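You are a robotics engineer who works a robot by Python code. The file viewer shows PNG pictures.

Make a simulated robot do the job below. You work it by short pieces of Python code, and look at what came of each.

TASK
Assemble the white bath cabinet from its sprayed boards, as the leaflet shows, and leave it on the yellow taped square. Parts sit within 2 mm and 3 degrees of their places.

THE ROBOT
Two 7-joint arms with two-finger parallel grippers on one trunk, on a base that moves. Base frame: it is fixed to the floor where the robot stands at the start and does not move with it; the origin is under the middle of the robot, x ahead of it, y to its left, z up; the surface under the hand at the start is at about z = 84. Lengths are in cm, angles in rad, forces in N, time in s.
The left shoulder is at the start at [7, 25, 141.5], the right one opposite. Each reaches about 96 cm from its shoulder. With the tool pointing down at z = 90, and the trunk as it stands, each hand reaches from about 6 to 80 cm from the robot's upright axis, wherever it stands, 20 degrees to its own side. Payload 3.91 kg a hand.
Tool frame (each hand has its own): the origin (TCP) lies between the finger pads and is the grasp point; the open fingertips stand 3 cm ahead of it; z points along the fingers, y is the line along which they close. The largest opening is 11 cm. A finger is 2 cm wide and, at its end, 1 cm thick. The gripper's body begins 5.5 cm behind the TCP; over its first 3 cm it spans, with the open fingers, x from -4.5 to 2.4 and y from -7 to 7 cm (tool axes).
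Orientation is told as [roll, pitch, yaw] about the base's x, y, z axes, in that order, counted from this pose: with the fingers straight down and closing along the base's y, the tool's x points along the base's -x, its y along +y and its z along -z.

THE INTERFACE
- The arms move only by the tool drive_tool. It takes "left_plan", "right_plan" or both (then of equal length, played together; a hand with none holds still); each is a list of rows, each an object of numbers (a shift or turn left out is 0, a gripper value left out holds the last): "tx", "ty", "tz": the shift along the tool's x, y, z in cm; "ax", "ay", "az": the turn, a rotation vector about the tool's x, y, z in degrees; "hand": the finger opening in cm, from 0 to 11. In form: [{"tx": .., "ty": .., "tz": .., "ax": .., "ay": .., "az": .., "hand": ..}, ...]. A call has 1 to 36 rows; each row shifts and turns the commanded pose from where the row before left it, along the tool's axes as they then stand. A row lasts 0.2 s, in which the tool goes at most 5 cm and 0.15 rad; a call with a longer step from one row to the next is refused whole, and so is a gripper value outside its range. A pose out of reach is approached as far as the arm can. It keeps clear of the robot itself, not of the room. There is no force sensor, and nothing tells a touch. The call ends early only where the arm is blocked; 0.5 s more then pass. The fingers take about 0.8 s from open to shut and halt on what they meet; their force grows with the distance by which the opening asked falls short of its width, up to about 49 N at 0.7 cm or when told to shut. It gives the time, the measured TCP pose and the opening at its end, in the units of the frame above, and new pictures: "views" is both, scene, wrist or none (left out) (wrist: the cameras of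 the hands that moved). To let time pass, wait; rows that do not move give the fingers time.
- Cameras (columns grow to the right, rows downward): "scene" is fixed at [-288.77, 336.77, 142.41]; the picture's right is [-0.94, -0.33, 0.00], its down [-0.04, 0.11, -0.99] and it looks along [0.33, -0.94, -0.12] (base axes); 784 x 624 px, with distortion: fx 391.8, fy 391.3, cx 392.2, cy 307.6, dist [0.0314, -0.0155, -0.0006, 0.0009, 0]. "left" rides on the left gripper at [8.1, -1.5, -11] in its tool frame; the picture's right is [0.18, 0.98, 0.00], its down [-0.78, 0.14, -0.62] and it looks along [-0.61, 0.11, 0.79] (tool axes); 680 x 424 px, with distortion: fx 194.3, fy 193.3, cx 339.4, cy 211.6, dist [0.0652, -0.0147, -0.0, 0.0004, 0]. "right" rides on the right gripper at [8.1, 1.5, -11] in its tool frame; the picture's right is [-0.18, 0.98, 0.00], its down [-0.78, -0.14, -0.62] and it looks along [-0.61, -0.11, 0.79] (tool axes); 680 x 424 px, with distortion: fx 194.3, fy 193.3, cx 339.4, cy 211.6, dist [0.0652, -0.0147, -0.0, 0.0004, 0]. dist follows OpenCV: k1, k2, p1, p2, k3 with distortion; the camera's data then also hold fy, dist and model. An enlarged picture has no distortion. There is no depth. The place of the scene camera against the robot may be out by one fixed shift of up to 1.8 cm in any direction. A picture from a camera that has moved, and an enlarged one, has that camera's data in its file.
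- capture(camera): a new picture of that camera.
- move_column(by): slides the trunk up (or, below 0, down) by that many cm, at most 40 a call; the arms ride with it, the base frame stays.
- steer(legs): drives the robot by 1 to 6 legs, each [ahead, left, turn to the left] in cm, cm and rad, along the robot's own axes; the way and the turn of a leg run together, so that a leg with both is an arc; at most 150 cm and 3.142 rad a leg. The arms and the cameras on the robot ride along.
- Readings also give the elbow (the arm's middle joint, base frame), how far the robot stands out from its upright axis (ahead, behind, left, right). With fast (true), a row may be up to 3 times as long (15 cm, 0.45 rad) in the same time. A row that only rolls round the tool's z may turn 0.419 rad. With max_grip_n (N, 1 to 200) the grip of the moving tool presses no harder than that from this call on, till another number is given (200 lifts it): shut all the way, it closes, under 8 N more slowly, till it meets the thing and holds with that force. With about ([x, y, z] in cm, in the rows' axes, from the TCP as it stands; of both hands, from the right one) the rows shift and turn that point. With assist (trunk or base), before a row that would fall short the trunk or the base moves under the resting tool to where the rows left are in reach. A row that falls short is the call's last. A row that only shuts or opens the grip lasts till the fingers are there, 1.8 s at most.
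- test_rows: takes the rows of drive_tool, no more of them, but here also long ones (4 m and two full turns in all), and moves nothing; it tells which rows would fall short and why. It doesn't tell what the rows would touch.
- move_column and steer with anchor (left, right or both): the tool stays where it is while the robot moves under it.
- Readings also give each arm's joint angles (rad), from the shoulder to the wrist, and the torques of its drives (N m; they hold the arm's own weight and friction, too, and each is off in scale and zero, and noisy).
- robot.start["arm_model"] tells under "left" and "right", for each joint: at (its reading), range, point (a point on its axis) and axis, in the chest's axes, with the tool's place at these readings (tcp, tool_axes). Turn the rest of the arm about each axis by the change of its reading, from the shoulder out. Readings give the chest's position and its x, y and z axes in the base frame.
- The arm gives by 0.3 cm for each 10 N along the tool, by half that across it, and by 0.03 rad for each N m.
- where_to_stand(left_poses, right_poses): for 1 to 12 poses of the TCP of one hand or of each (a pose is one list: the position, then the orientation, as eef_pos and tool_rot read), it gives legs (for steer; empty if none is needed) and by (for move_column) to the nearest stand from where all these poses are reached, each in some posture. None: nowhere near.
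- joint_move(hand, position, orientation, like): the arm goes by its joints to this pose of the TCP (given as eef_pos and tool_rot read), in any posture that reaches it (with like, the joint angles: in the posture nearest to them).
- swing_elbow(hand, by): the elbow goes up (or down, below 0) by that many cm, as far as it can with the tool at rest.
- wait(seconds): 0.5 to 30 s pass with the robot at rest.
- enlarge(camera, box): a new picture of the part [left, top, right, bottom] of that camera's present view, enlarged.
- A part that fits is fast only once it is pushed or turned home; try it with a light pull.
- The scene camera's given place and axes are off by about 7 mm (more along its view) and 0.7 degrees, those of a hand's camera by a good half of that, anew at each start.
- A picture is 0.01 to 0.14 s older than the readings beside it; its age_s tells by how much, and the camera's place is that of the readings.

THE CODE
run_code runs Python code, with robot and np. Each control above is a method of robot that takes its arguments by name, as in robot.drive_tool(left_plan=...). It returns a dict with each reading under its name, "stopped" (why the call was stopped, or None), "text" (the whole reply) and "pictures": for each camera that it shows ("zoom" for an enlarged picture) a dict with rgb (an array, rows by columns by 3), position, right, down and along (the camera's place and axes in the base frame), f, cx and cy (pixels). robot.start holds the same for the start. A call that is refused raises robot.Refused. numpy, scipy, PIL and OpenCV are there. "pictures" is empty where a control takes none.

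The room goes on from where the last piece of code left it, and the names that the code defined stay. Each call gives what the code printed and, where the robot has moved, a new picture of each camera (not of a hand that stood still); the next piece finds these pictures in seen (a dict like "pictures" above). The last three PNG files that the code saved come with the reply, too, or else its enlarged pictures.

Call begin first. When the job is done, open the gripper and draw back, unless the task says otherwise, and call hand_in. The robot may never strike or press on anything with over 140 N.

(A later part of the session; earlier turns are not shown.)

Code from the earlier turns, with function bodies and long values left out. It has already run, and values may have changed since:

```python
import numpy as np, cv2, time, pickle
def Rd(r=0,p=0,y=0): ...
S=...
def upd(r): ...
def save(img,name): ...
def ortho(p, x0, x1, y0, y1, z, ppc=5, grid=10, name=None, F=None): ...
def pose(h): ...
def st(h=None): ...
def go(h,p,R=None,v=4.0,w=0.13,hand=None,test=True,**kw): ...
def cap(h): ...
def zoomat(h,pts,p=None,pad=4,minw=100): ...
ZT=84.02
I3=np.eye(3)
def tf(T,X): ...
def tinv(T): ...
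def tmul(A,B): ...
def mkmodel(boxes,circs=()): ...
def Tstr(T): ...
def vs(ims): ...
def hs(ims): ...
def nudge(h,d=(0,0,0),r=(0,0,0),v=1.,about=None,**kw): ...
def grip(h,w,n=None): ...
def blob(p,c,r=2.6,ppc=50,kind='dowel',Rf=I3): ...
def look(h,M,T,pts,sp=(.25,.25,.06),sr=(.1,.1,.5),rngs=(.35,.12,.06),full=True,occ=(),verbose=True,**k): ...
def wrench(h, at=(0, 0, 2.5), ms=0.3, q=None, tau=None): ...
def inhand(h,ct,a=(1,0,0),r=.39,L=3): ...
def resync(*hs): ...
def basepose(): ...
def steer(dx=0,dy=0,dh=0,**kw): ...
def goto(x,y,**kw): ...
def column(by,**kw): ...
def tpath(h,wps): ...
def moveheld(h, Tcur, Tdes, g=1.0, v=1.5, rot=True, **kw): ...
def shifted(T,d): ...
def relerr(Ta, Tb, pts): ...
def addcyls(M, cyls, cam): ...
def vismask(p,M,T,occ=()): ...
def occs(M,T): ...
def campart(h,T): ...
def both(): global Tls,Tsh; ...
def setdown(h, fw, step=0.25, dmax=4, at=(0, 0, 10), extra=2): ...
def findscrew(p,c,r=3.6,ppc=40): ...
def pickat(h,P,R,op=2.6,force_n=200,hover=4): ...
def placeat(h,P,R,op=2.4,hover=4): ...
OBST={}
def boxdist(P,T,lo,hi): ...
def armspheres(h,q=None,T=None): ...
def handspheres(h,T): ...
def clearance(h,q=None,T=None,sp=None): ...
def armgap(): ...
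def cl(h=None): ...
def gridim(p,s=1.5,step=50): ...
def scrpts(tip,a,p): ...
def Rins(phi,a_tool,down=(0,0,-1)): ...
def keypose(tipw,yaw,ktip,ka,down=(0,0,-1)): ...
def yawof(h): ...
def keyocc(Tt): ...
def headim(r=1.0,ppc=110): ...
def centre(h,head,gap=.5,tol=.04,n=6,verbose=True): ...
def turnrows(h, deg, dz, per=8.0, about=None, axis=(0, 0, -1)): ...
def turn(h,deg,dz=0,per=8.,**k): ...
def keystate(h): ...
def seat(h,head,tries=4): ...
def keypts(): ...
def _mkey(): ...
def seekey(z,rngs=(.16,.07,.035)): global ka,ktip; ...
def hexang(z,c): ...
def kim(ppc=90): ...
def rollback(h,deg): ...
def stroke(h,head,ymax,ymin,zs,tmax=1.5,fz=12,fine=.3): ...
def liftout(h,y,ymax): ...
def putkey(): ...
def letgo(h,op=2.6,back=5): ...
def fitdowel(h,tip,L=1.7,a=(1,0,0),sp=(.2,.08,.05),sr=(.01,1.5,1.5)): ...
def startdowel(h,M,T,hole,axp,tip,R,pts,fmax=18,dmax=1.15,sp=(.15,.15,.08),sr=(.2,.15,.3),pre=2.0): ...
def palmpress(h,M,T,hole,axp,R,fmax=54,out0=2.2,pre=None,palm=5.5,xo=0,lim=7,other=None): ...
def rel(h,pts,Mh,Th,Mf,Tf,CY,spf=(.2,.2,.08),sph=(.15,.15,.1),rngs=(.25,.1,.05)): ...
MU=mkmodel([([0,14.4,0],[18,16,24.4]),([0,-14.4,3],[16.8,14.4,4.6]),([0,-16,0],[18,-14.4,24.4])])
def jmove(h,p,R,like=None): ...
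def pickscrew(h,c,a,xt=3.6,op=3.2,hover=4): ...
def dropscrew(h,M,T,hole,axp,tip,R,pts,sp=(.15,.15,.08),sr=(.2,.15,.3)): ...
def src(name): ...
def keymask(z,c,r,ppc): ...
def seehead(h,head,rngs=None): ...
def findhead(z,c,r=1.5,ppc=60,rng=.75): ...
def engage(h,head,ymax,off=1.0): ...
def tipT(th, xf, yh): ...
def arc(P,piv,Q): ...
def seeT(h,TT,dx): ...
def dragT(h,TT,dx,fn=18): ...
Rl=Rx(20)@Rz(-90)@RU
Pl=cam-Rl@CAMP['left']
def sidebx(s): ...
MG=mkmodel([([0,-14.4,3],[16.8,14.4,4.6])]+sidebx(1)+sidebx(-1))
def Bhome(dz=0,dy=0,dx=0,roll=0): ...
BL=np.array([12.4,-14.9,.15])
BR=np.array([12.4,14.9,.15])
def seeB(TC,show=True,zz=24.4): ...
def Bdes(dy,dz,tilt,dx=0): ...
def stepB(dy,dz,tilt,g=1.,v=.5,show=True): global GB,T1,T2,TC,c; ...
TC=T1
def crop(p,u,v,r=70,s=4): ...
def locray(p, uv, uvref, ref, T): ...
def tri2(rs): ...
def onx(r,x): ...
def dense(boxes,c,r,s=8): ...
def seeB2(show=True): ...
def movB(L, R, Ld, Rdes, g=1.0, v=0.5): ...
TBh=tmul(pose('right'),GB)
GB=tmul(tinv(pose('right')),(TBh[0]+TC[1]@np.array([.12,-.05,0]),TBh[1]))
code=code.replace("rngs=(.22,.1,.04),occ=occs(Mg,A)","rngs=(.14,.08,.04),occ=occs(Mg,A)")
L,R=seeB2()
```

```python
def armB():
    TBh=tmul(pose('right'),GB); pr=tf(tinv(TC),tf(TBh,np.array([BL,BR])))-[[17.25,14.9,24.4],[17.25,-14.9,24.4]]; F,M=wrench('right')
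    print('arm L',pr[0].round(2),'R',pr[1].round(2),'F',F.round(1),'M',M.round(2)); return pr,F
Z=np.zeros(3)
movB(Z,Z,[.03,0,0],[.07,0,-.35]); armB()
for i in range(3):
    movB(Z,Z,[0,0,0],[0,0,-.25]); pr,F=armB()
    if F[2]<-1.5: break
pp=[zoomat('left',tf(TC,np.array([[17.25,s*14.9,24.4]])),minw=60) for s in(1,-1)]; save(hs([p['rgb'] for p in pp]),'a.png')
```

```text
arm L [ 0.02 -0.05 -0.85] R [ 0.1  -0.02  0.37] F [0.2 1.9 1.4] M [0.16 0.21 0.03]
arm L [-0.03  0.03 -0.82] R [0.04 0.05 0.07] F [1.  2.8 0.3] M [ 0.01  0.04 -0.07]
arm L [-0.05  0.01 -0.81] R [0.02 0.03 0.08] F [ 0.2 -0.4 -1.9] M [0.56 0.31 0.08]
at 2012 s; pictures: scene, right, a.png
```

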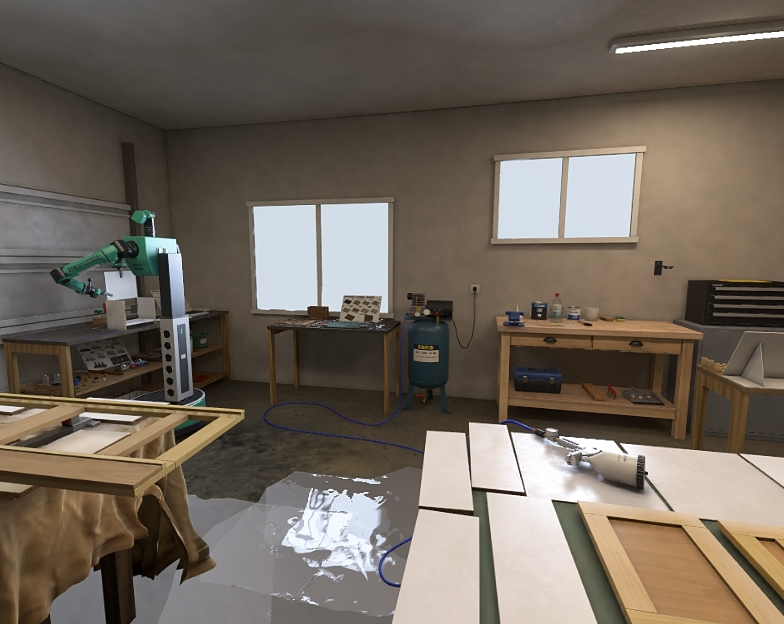

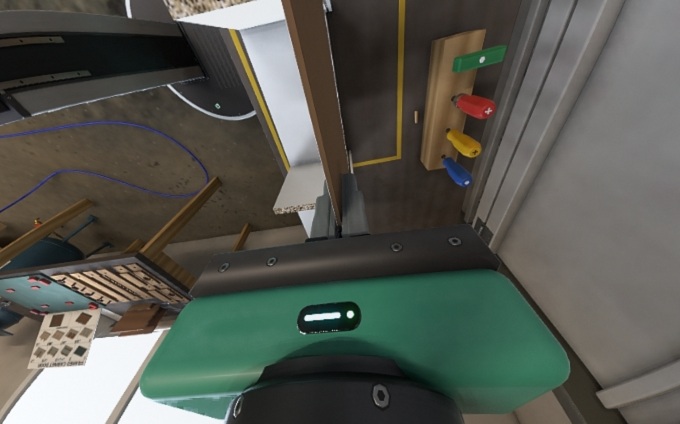

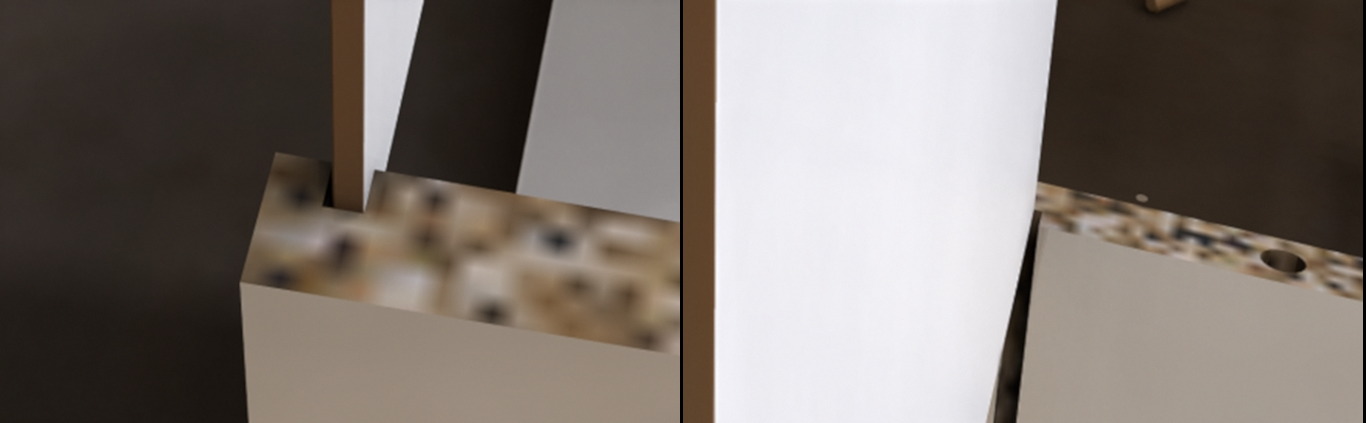

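```python
ims=[crop(pp[1],350,210,50,5)]
for dx in(-.06,-.06,-.06):
    movB(Z,Z,[0,.03,0],[dx,0,0]); pr,F=armB(); p=zoomat('left',tf(TC,np.array([[17.25,-14.9,24.4]])),minw=60); ims.append(crop(p,350,210,50,5))
    if pr[1][2]<-.1: break
save(hs(ims),'a.png')
```

```text
arm L [-0.09  0.05 -0.77] R [-0.01  0.06  0.06] F [ 1.3  0.  -2.9] M [ 0.25  0.51 -0.02]
arm L [-0.02  0.06 -0.68] R [-0.01  0.07  0.18] F [-1.6  0.3 -2.4] M [ 0.39  0.01 -0.13]
arm L [ 0.02  0.12 -0.9 ] R [0.03 0.13 0.02] F [ 0.4  1.1 -2.7] M [ 0.26  0.35 -0.18]
at 2014 s; pictures: scene
```

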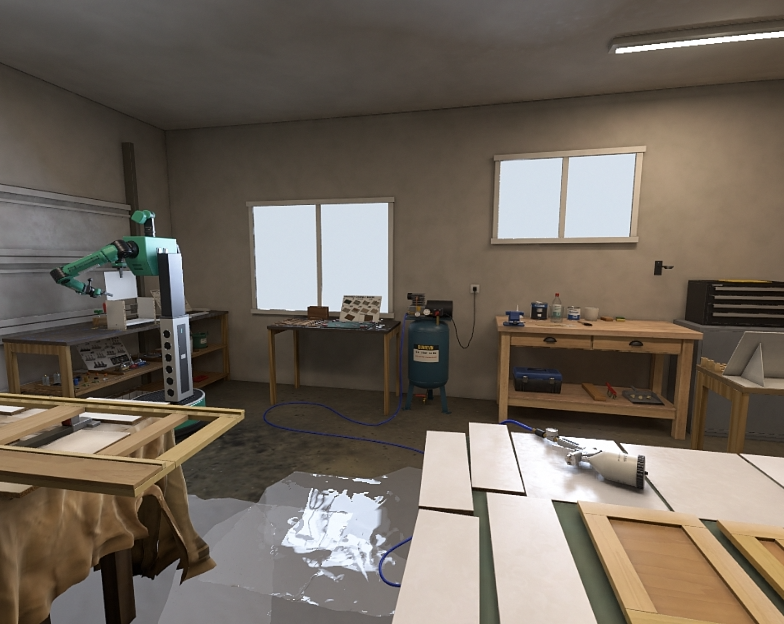

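```python
save(vs([hs(ims[:2]),hs(ims[2:])]),'b.png'); print([i.shape for i in ims])
```

```text
[(500, 500, 3), (500, 500, 3), (500, 500, 3), (500, 500, 3)]
at 2014 s; pictures: b.png
```

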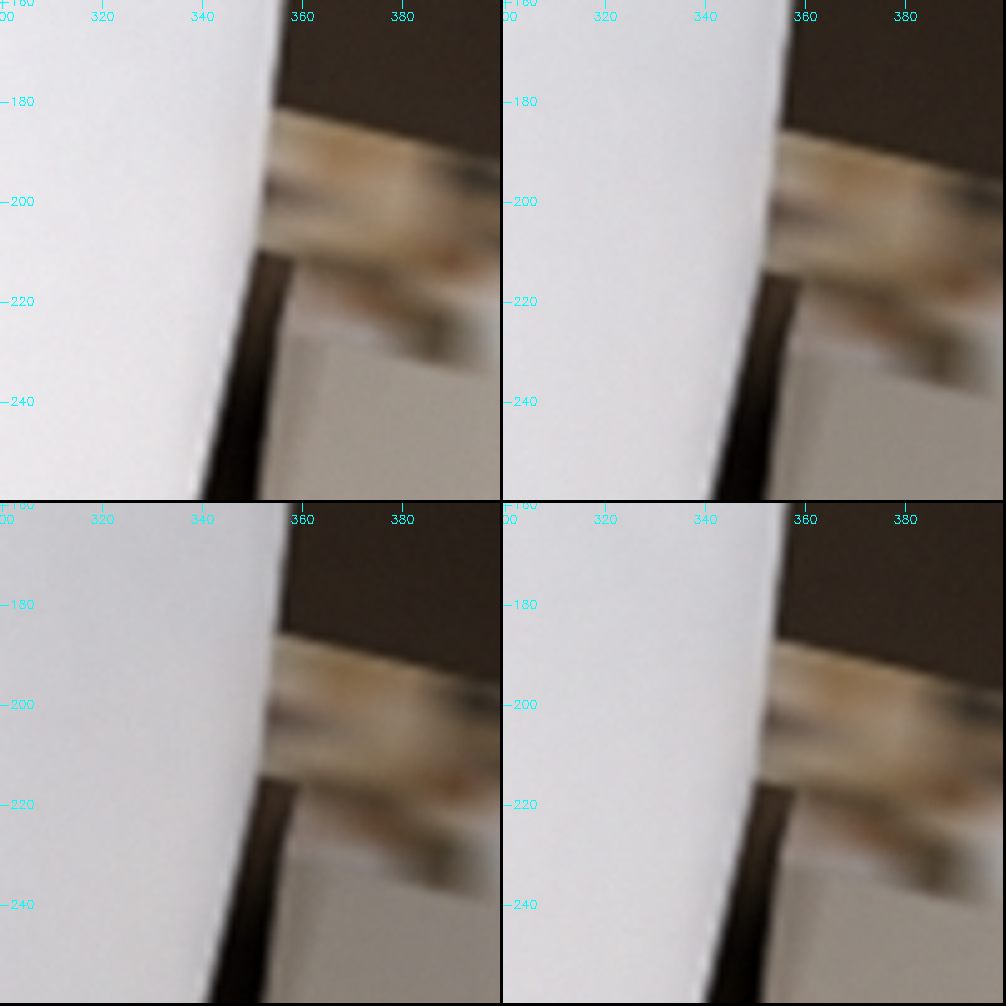

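```python
def seeR():
    p=zoomat('left',tf(TC,np.array([[17.25,-14.9,24.4]])),minw=60); return crop(p,350,210,50,5)
movB(Z,Z,[0,0,0],[.09,0,.38]); pr,F=armB(); ims=[seeR()]
save(hs(ims),'b.png')
```

```text
arm L [ 0.05  0.1  -0.92] R [-0.05  0.12  0.06] F [0.5 2.2 1.8] M [ 0.26  0.07 -0.01]
at 2014 s; pictures: scene, b.png
```

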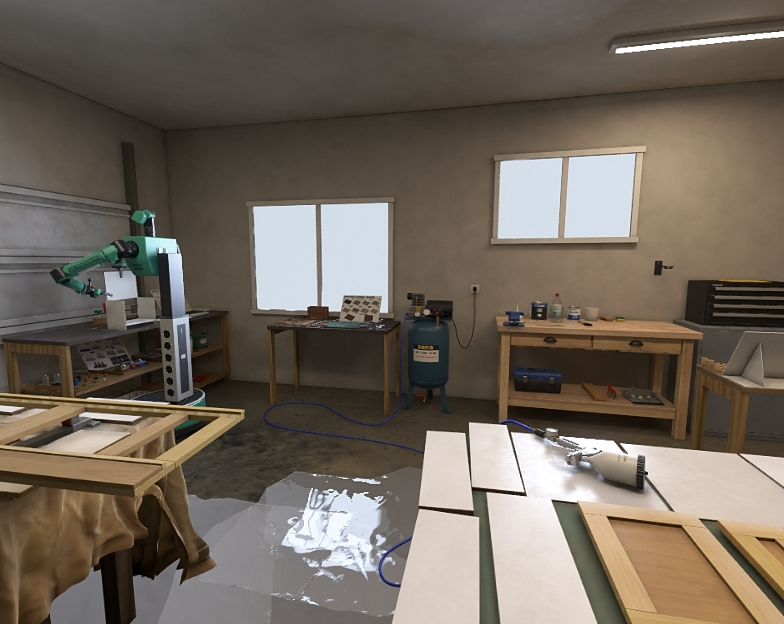

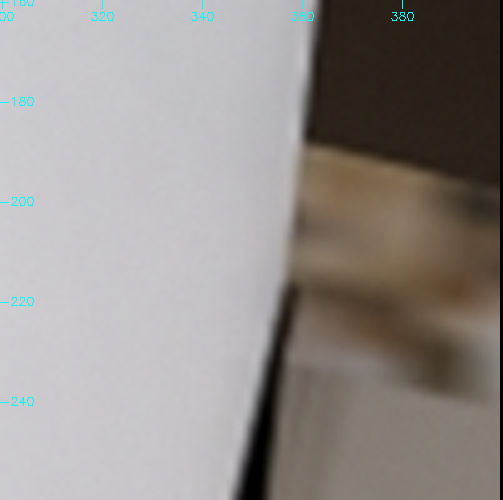

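```python
ims=[]
for i in range(2):
    movB(Z,Z,[0,.02,0],[0,0,-.25]); pr,F=armB(); ims.append(seeR())
    if F[2]<-1.5: break
save(hs(ims),'b.png')
```

```text
arm L [-0.04  0.1  -0.94] R [-0.11  0.11  0.01] F [0.3 2.6 1.6] M [0.06 0.03 0.04]
arm L [-0.    0.04 -0.95] R [ 0.05  0.05 -0.27] F [2.1 3.  1.7] M [0.06 0.33 0.01]
at 2015 s; pictures: scene, b.png
```

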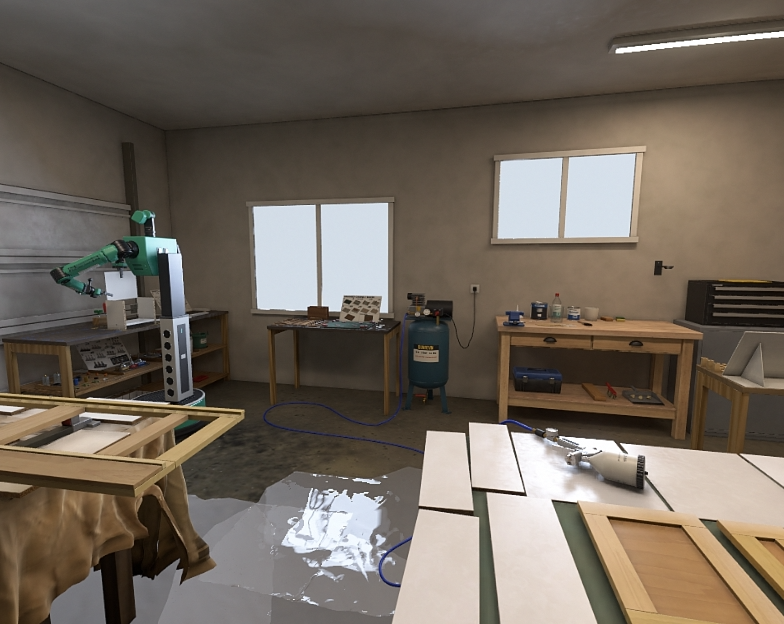

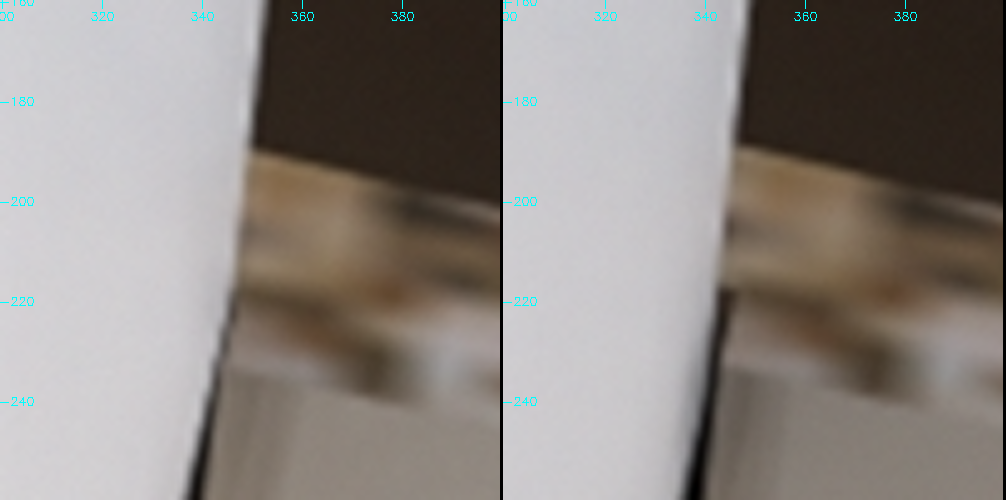

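```python
movB(Z,Z,[0,-.15,-.1],[0,0,-.6]); armB(); movB(Z,Z,[0,-.15,-.3],[0,0,-.45]); pr,F=armB()
for dz in(1,1.5,2,3,3,3,3,3,2.2):
    nudge('right',TC[1]@np.array([0,0,-dz]),v=.6); pr,F=armB()
    if F[2]<-6 or np.linalg.norm(F[:2])>8: break
    if np.linalg.norm(F[:2])>3: nudge('right',[-F[0]/25,-F[1]/25,0])
p=cap('left'); save(p['rgb'],'b.png')
```

```text
arm L [ 0.    0.16 -0.91] R [-0.04  0.16 -0.92] F [0.8 1.3 1.7] M [0.14 0.3  0.  ]
arm L [ 0.11  0.11 -1.15] R [ 0.1   0.12 -1.46] F [0.1 0.4 2.1] M [-0.09  0.09 -0.05]
arm L [ 0.04  0.18 -2.14] R [-0.06  0.19 -2.45] F [0.5 0.6 2.7] M [-0.15  0.15 -0.14]
arm L [-0.03 -0.02 -3.79] R [-0.04 -0.02 -4.16] F [-1.1 -0.3  2.2] M [ 0.11 -0.22  0.04]
arm L [ 0.07  0.12 -5.78] R [ 0.06  0.12 -6.03] F [0.4 0.9 2.2] M [-0.06  0.09 -0.03]
arm L [ 0.04  0.1  -8.84] R [-0.03  0.1  -9.11] F [ 0.6 -2.2  1.5] M [ 0.06  0.2  -0.01]
arm L [ -0.01   0.04 -11.72] R [ -0.02   0.04 -11.91] F [-0.2 -2.4  0.1] M [ 0.18 -0.03 -0.02]
arm L [  0.01  -0.09 -14.86] R [ -0.    -0.09 -15.01] F [-1.  -2.5  0.9] M [ 0.14 -0.15 -0.09]
arm L [ -0.11   0.01 -17.7 ] R [ -0.12   0.01 -17.85] F [-1.2 -1.6  0.7] M [ 0.13 -0.2  -0.02]
arm L [ -0.03  -0.11 -20.75] R [ -0.08  -0.11 -20.84] F [ 0.1 -1.8  1.2] M [0.02 0.17 0.03]
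arm L [  0.08  -0.25 -23.05] R [  0.04  -0.25 -23.12] F [-0.8 -2.6  0.6] M [ 0.08 -0.    0.02]
at 2028 s; pictures: scene, right, b.png
```

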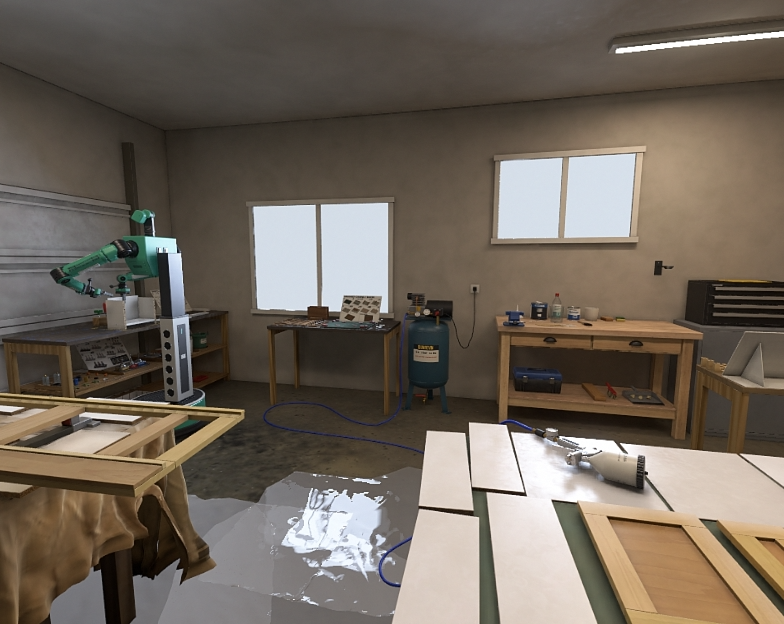

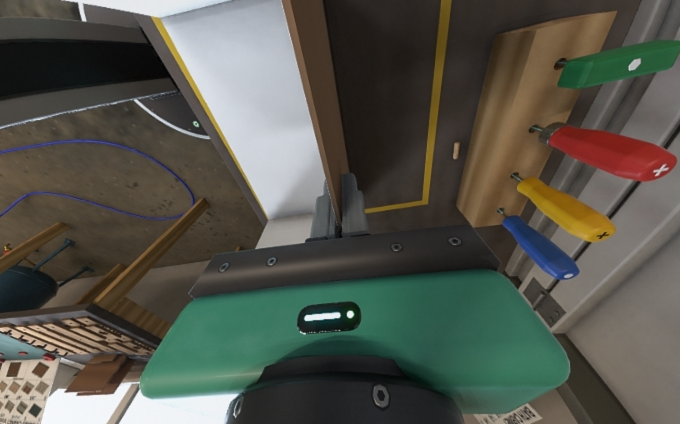

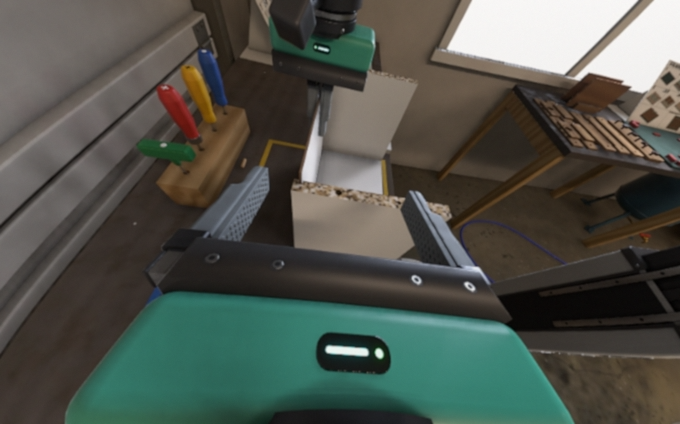

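```python
nudge('right',[0,.1,0])
for i in range(9):
    nudge('right',[0,0,-.3],v=.3); pr,F=armB()
    if F[2]<-12: break
for i in range(3):
    nudge('right',[0,0,.3],v=.3); pr,F=armB()
    if F[2]>0: break
p=zoomat('left',tf(TC,np.array([[17.25,14.9,24.4]])),minw=60); save(p['rgb'],'b.png')
```

```text
arm L [  0.08  -0.22 -23.3 ] R [ -0.02  -0.22 -23.37] F [-0.8 -1.5  1.8] M [-0.11 -0.19 -0.05]
arm L [ -0.09  -0.09 -23.73] R [ -0.19  -0.09 -23.8 ] F [-0.8 -0.3  1.5] M [0.16 0.33 0.09]
arm L [  0.01  -0.07 -23.95] R [ -0.04  -0.07 -24.02] F [-1.7  0.9  2. ] M [-0.32 -0.35 -0.08]
arm L [  0.05  -0.08 -24.3 ] R [ -0.06  -0.08 -24.37] F [ 1.  -0.5  0.6] M [0.07 0.34 0.06]
arm L [ -0.    -0.06 -24.45] R [ -0.13  -0.06 -24.48] F [-0.2 -0.9 -3.2] M [ 0.28 -0.02  0.08]
arm L [  0.01  -0.06 -24.45] R [ -0.13  -0.06 -24.48] F [ 2.   0.5 -9.9] M [0.23 0.22 0.13]
arm L [ -0.01  -0.06 -24.45] R [ -0.15  -0.06 -24.48] F [  2.1   1.1 -15.7] M [0.19 0.13 0.11]
arm L [  0.01  -0.06 -24.45] R [ -0.13  -0.06 -24.48] F [  1.5  -1.  -11.8] M [ 0.2  -0.08  0.03]
arm L [ -0.    -0.06 -24.45] R [ -0.14  -0.06 -24.48] F [-0.5 -0.3 -4.5] M [-0.13 -0.02 -0.07]
arm L [  0.03  -0.11 -24.34] R [ -0.04  -0.11 -24.49] F [-1.5 -2.3  2.7] M [ 0.22 -0.02 -0.03]
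at 2033 s; pictures: scene, right, b.png
```

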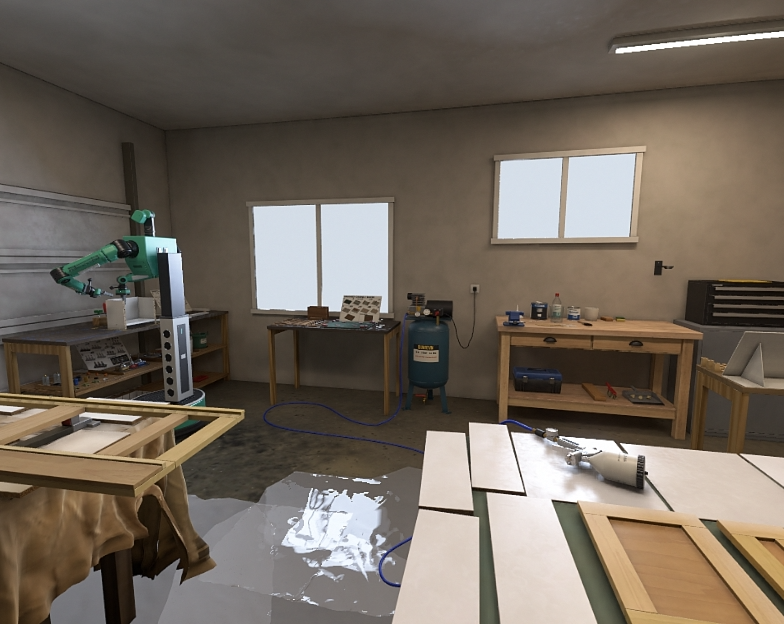

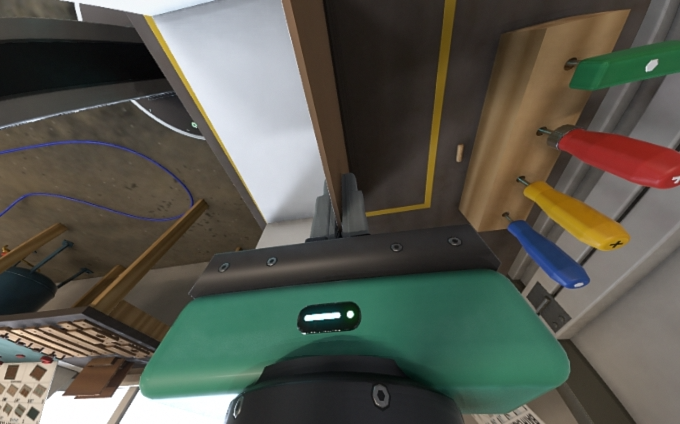

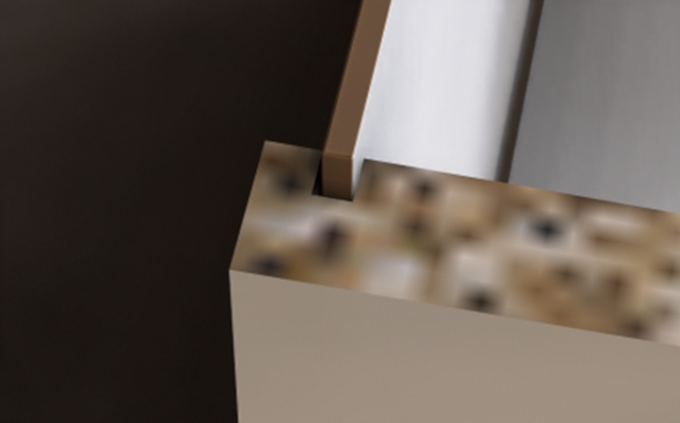

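```python
for i in range(2):
    nudge('right',[0,0,.25],v=.3); pr,F=armB()
    if F[2]>8: break
for i in range(6):
    nudge('right',[0,0,-.25],v=.3); pr,F=armB()
    if F[2]<-1: break
grip('right',2.5); nudge('right',[0,0,14],v=2); st()
TC=look('left',MG,TC,[np.array([[18,16,24.4],[10,14.4,24.4]]),np.array([[18,-16,24.4],[10,-14.4,24.4]])],sp=(.3,.3,.1),sr=(.2,.2,.6),rngs=(.35,.15,.06)); print(Tstr(TC))
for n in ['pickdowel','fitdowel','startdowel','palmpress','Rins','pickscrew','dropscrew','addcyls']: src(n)
```

```text
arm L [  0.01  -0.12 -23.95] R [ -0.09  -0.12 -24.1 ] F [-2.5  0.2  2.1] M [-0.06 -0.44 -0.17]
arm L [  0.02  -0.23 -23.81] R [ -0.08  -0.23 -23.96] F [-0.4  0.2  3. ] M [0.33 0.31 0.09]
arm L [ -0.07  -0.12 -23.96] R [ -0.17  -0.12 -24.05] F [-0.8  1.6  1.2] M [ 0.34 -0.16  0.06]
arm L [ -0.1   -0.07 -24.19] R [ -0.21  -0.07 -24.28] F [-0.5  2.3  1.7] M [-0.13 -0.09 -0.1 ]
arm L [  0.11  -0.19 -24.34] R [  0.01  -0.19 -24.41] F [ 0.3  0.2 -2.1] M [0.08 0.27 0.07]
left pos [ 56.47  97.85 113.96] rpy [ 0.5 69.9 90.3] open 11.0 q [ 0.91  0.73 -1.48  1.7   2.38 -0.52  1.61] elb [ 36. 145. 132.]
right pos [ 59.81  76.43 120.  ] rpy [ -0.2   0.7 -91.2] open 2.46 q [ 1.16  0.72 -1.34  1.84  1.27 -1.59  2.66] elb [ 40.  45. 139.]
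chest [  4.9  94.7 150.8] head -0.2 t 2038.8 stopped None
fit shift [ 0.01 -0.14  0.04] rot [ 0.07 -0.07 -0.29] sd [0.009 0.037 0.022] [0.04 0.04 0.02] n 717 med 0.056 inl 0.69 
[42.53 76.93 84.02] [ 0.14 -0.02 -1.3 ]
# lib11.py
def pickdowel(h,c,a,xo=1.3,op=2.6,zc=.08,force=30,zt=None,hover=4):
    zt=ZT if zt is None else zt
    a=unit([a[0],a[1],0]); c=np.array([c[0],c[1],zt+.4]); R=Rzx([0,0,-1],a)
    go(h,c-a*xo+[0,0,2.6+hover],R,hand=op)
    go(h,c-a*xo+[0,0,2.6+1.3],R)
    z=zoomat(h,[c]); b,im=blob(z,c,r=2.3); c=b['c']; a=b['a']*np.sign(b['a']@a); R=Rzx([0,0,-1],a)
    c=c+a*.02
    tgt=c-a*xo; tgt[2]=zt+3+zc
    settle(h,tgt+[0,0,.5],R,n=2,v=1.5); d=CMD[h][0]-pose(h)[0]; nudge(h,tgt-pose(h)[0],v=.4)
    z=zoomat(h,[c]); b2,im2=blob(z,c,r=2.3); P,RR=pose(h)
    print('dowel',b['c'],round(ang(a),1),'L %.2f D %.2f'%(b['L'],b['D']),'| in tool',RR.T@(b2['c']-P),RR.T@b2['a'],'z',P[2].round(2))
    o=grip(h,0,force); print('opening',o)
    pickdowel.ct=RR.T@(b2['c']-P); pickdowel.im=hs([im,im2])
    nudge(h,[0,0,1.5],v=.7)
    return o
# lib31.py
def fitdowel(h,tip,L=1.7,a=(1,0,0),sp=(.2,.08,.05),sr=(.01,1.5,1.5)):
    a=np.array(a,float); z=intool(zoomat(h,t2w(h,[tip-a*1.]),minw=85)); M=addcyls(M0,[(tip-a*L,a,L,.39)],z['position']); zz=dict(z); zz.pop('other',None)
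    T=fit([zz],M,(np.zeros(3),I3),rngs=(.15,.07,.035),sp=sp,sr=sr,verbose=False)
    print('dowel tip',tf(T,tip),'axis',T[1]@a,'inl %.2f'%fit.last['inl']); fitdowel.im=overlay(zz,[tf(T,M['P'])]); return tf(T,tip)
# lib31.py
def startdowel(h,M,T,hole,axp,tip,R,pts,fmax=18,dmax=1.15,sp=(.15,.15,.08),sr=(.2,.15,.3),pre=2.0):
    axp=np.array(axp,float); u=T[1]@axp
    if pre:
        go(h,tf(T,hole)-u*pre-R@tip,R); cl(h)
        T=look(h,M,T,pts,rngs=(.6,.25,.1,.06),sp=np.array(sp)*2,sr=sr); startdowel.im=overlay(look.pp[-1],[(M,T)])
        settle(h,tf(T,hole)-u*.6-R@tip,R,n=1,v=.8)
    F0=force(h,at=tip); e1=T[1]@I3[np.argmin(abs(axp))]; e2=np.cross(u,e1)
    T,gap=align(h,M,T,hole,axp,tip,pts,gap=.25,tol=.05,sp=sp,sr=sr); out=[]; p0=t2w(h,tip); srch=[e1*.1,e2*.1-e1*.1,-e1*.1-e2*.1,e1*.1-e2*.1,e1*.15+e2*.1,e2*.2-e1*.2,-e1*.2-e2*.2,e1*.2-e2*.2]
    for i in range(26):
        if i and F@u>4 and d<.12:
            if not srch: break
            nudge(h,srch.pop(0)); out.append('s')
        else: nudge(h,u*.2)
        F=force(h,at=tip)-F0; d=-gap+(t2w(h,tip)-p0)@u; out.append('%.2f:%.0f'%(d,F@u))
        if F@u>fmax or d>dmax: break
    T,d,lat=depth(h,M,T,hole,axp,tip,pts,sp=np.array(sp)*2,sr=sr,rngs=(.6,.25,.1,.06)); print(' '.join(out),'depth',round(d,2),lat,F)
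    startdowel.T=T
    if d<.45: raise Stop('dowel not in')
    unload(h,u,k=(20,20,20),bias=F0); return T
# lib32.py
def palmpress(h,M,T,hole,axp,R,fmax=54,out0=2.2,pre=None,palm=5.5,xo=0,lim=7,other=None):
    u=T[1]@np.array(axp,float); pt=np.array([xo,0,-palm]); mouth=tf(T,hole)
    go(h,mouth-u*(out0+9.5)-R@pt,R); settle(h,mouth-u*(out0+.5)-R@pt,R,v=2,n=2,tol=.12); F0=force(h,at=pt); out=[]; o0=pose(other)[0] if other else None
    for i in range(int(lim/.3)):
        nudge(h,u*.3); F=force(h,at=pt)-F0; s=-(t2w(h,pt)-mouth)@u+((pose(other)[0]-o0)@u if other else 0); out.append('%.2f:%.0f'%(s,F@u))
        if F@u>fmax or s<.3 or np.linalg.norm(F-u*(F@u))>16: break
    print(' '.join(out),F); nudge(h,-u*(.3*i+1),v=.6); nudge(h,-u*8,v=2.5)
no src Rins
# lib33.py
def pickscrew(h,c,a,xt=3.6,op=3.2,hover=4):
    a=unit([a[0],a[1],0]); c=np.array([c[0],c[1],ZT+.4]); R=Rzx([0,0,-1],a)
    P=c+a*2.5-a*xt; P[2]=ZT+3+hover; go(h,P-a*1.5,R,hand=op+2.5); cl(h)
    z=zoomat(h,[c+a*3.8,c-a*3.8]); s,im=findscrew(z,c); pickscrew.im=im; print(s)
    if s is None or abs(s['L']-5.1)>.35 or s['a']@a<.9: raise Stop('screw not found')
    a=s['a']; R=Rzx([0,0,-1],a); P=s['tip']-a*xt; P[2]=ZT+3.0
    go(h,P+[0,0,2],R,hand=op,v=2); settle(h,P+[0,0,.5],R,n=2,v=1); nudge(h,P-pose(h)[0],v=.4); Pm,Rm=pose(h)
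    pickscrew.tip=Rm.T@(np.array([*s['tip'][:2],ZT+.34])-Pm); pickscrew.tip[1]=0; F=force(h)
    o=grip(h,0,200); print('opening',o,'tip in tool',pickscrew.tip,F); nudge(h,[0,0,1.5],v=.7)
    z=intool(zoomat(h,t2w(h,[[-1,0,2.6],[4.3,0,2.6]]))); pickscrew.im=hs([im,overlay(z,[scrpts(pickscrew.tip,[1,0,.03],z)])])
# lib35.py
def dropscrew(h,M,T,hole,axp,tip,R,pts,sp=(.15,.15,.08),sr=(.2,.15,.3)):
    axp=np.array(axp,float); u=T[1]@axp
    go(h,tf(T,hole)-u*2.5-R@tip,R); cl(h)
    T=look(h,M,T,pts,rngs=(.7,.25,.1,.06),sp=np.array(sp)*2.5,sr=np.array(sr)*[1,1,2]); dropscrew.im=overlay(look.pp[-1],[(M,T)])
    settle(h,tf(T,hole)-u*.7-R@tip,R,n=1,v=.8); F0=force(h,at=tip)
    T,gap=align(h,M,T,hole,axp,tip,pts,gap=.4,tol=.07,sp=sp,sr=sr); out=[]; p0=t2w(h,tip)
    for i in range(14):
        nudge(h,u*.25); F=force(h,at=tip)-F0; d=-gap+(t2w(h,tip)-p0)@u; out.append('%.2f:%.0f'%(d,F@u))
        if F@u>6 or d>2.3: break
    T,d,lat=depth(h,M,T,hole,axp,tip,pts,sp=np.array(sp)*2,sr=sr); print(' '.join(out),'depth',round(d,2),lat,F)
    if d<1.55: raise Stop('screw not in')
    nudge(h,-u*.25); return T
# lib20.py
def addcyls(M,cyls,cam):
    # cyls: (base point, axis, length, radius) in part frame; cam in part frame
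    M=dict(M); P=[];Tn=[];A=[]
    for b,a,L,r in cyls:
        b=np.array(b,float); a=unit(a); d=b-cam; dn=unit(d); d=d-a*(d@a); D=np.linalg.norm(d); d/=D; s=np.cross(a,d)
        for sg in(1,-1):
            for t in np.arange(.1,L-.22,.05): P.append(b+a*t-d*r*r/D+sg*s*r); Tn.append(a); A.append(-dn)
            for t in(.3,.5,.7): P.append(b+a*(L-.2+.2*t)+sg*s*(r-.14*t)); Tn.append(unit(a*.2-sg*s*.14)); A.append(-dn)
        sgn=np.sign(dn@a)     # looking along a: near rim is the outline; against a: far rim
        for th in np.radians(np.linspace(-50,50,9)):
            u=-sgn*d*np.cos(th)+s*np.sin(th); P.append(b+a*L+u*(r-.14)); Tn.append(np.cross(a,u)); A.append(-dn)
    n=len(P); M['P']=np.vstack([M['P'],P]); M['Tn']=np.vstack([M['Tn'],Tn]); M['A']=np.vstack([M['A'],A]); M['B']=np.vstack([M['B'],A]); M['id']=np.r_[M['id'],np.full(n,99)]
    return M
at 2039 s; pictures: scene, right, 2960_zoom.png, 2961_zoom.png
```

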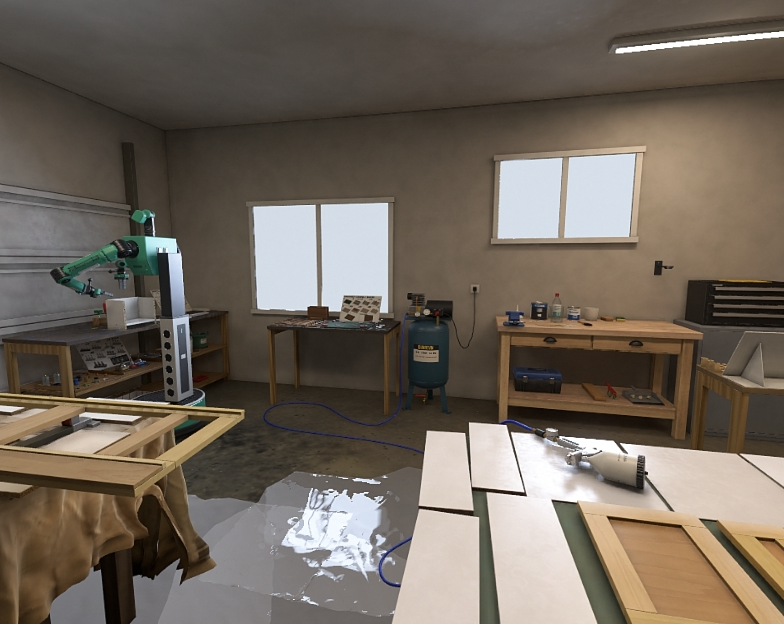

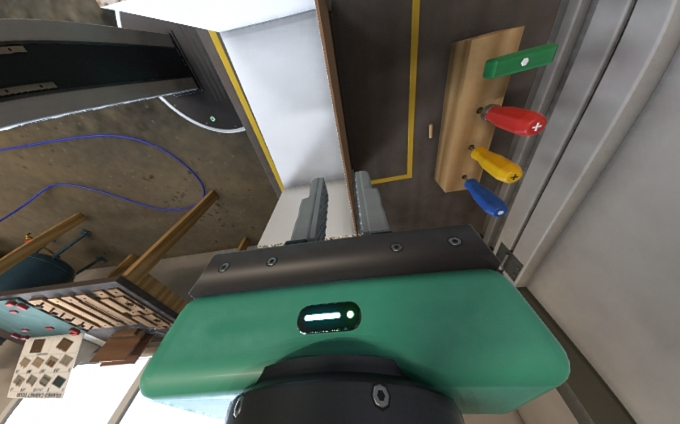

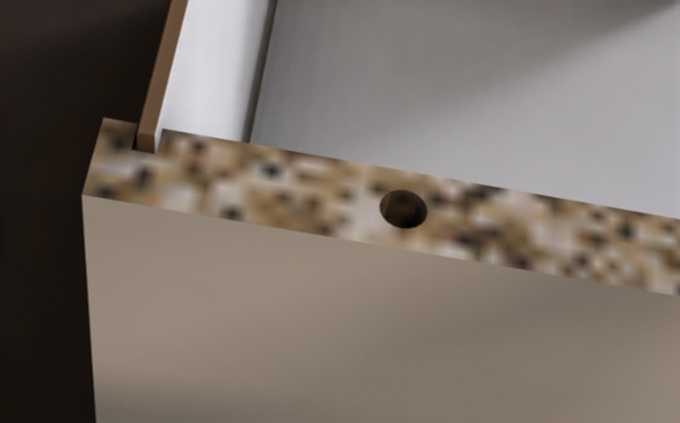

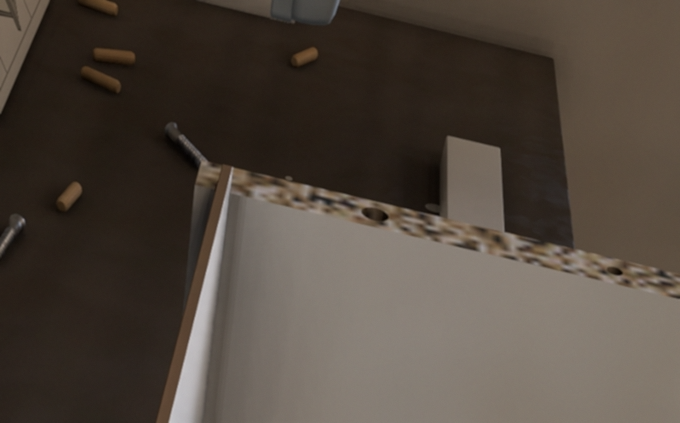

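```python
MC=mkmodel(MG['boxes']+[([17.1,-14.9,0],[17.4,14.9,24.9])],[]); OBST['cab']=occs(MC,TC); print(MU['circs'][:3], len(MU['circs']), OBST['tools'])
go('right',[52,48,120],Rd(0,0,-40),v=4)
go('left',Pl+[0,6,10],Rl,v=3); go('left',[60,100,122],Rd(0,0,90),v=3); st()
print(tpath('left',[([66,85,120],Rd(0,0,0)),([72,69,116],Rd(0,0,0))]))
go('left',[66,85,120],Rd(0,0,0),v=3); goto(4,84); go('left',[74,68.5,112],Rd(0,0,0),v=3); cl(); st()
z=zoomat('left',[[78.8,68.2,ZT+.4]],minw=100); b,im=blob(z,np.array([78.8,68.2,ZT+.4]),r=2.6); print(b); save(hs([im,ortho(z,74,86,62,74,ZT,ppc=25,grid=2)]),'a.png')
```

```text
[] 0 [((array([0., 0., 0.]), array([[1., 0., 0.],
       [0., 1., 0.],
       [0., 0., 1.]])), [80, 56, 84], [87, 84, 104])]
left pos [ 60.16  99.71 121.83] rpy [ 0.1 -0.1 90.2] open 11.0 q [ 1.81  0.33 -2.13  1.73  1.74 -1.07  2.88] elb [ 49. 131. 159.]
right pos [ 52.24  47.86 120.05] rpy [ -0.   -0.2 -40.2] open 2.46 q [ 1.12  1.38 -1.36  1.93  1.4  -1.37  1.26] elb [ 20.  31. 147.]
chest [  4.9  94.5 150.6] head -0.2 t 2046.1 stopped None
left hand would fall short: row 4 (row 4: joint 2 at its end (1 is at the shoulder); short by 5.9 cm and 0.0 rad; no clear posture reaches the last pose from here; it does with the base 7.1 cm ahead and -7.1 to the left; with assist the robot looks for a place from which the rows are in reach)
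base [ 3.968 83.899 -0.003] None
 clear left {'bench': 34.0, 'wall': 20.2, 'tools': 14.5, 'cab': 13.6} arms 22.9
 clear right {'bench': 41.7, 'wall': 39.8, 'tools': 34.5, 'cab': 24.6} arms 22.9
left pos [ 74.03  68.53 112.25] rpy [-0.1 -0.3 -0.1] open 11.0 q [ 1.28 -0.39 -1.61  0.35  1.4  -1.34  0.76] elb [ 46.  92. 140.]
right pos [ 52.33  37.77 120.06] rpy [ -0.1  -0.1 -39.6] open 2.46 q [ 1.15  1.38 -1.4   1.94  1.4  -1.37  1.25] elb [ 20.  21. 147.]
chest [  4.9  84.2 150.6] head -0.1 t 2053.5 stopped None
{'c': array([78.76, 68.09, 84.42]), 'a': array([-0.075,  0.997,  0.   ]), 'L': np.float64(3.050940307524799), 'D': np.float64(0.8037483258862415)}
at 2054 s; pictures: scene, right, left, a.png
```

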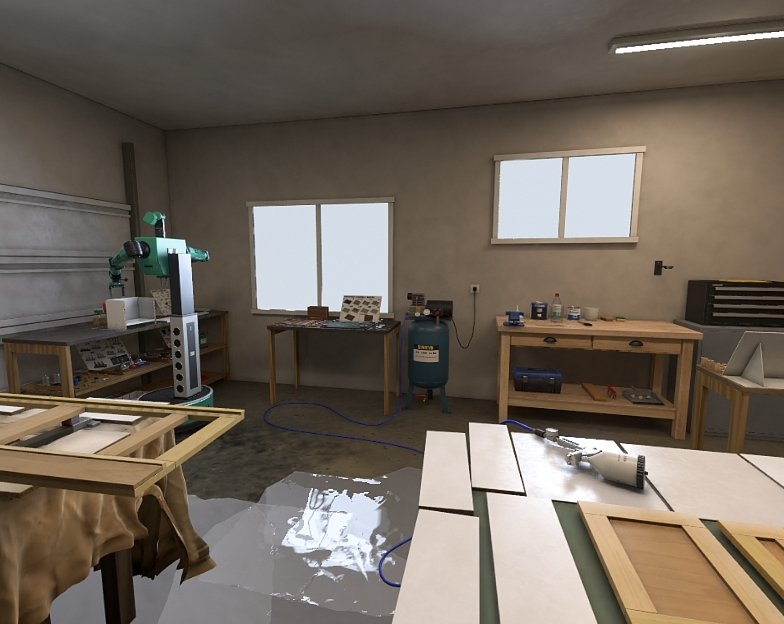

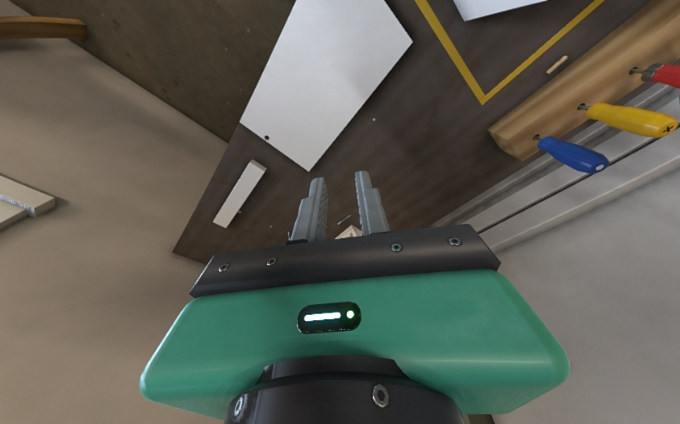

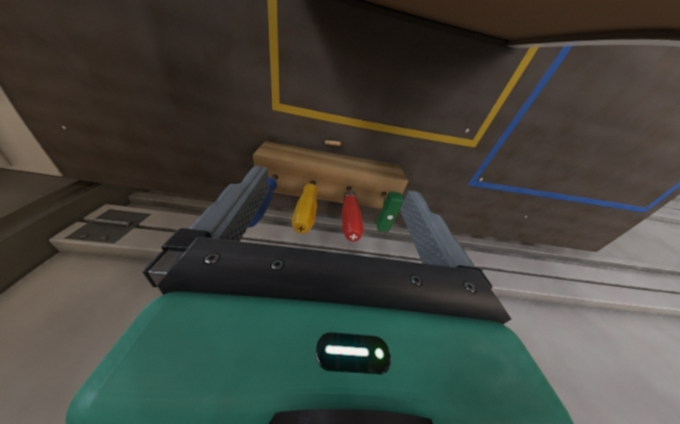

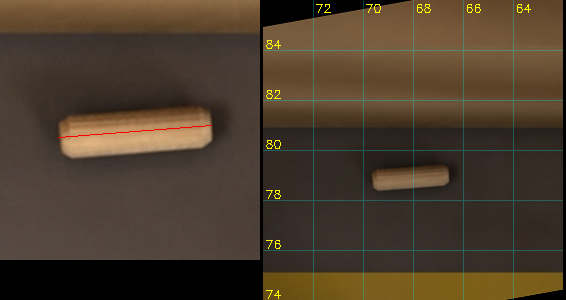

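```python
go('left',[70,76,118],Rd(0,0,0),v=3); go('right',[45,40,124],Rd(0,0,0),v=4); goto(5,62); cl(); column(-9); cl(); st()
OBST['tools']=[((np.zeros(3),I3),[80.8,55,84],[88,82.6,91]),((np.zeros(3),I3),[83,57,91],[86.3,74.3,104]),((np.zeros(3),I3),[80.7,78,91],[88.5,80.2,98])]
dc=b['c'].copy(); Rk=Rd(0,-13,4.3); Pk=dc+[.25,0,-.4+.3]-Rk[:,2]*3; print(Pk)
print(tpath('left',[(Pk+[-3,0,26],Rk),(Pk+[-2,0,9],Rk),(Pk,Rk)]))
sp_=handspheres('left',(Pk,Rk)); print(clearance('left',sp=sp_))
```

```text
base [ 4.905 62.165  0.001] None
 clear left {'bench': 40.0, 'wall': 23.2, 'tools': 21.0, 'cab': 18.1} arms 28.2
 clear right {'bench': 45.9, 'wall': 29.6, 'tools': 51.4, 'cab': 42.2} arms 28.2
chest z 141.56 None
 clear left {'bench': 30.9, 'wall': 23.2, 'tools': 12.6, 'cab': 11.0} arms 28.2
 clear right {'bench': 37.0, 'wall': 29.8, 'tools': 47.2, 'cab': 38.2} arms 28.2
left pos [ 70.91  54.45 109.46] rpy [ 0.  -0.3  0.2] open 11.0 q [ 1.35  0.01 -1.58  1.08  1.38 -1.46  1.08] elb [ 52.  86. 133.]
right pos [ 46.09  18.24 115.42] rpy [-0.1  0.2  0.1] open 2.46 q [ 1.11  1.54 -1.31  2.19  1.44 -1.42  0.66] elb [ 15.  -2. 141.]
chest [  5.9  62.4 141.6] head 0.1 t 2061.9 stopped None
[78.337 68.039 87.243]
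every row is in reach
{'bench': np.float64(8.3), 'wall': np.float64(17.3), 'tools': np.float64(1.3), 'cab': np.float64(5.7)}
at 2062 s; pictures: scene, right, left
```

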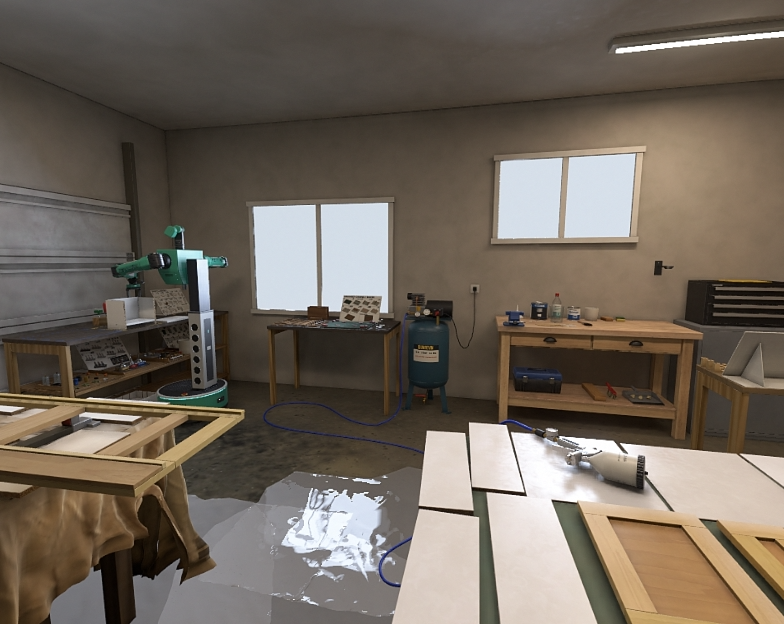

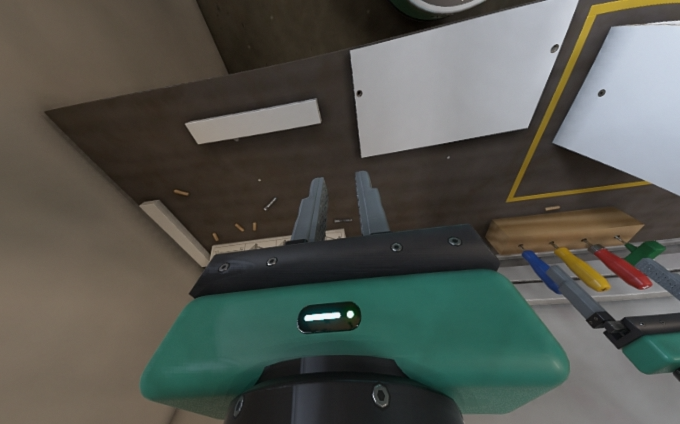

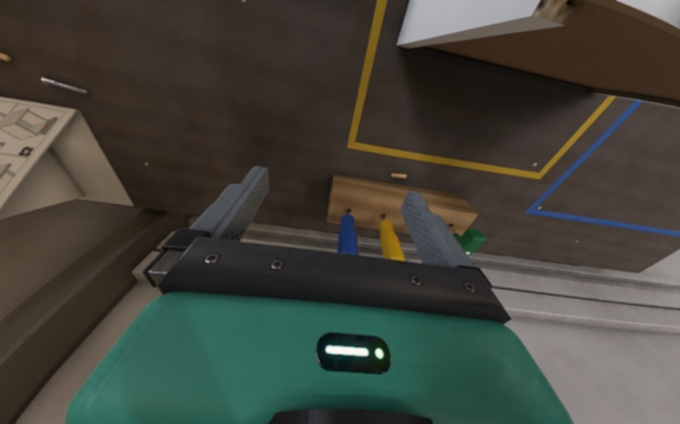

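```python
go('left',Pk+[-3,0,24],Rk,v=3,hand=4.2); cl('left')
r=upd(robot.swing_elbow(hand='left',by=25)); resync('left'); st('left'); cl('left')
for d in([-2.5,0,16],[-2,0,11],[-1.5,0,7],[-1,0,4]):
    go('left',Pk+d,Rk,v=2); cc=clearance('left'); print(d,cc,S['left_elbow'] if 'left_elbow' in S else '',np.round(S['left_joint angles'],2))
    if cc['cab']<5.5: break
```

```text
clear left {'bench': 32.4, 'wall': 20.6, 'tools': 14.6, 'cab': 10.3} arms 37.0
left pos [ 75.31  67.8  111.31] rpy [  0.2 -12.7   4.1] open 4.19 q [ 1.92  0.03 -2.53  1.34  2.05 -0.72  1.1 ] elb [ 51.  88. 154.]
chest [  5.9  62.4 141.6] head 0.1 t 2065.3 stopped None
 clear left {'bench': 32.7, 'wall': 20.6, 'tools': 14.8, 'cab': 10.6} arms 37.0
[-2.5, 0, 16] {'bench': np.float64(24.5), 'wall': np.float64(20.1), 'tools': np.float64(7.4), 'cab': np.float64(4.2)} [41.95, 96.85, 143.28] [ 1.66  0.13 -2.32  1.24  1.69 -0.82  1.19]
at 2067 s; pictures: scene, left
```

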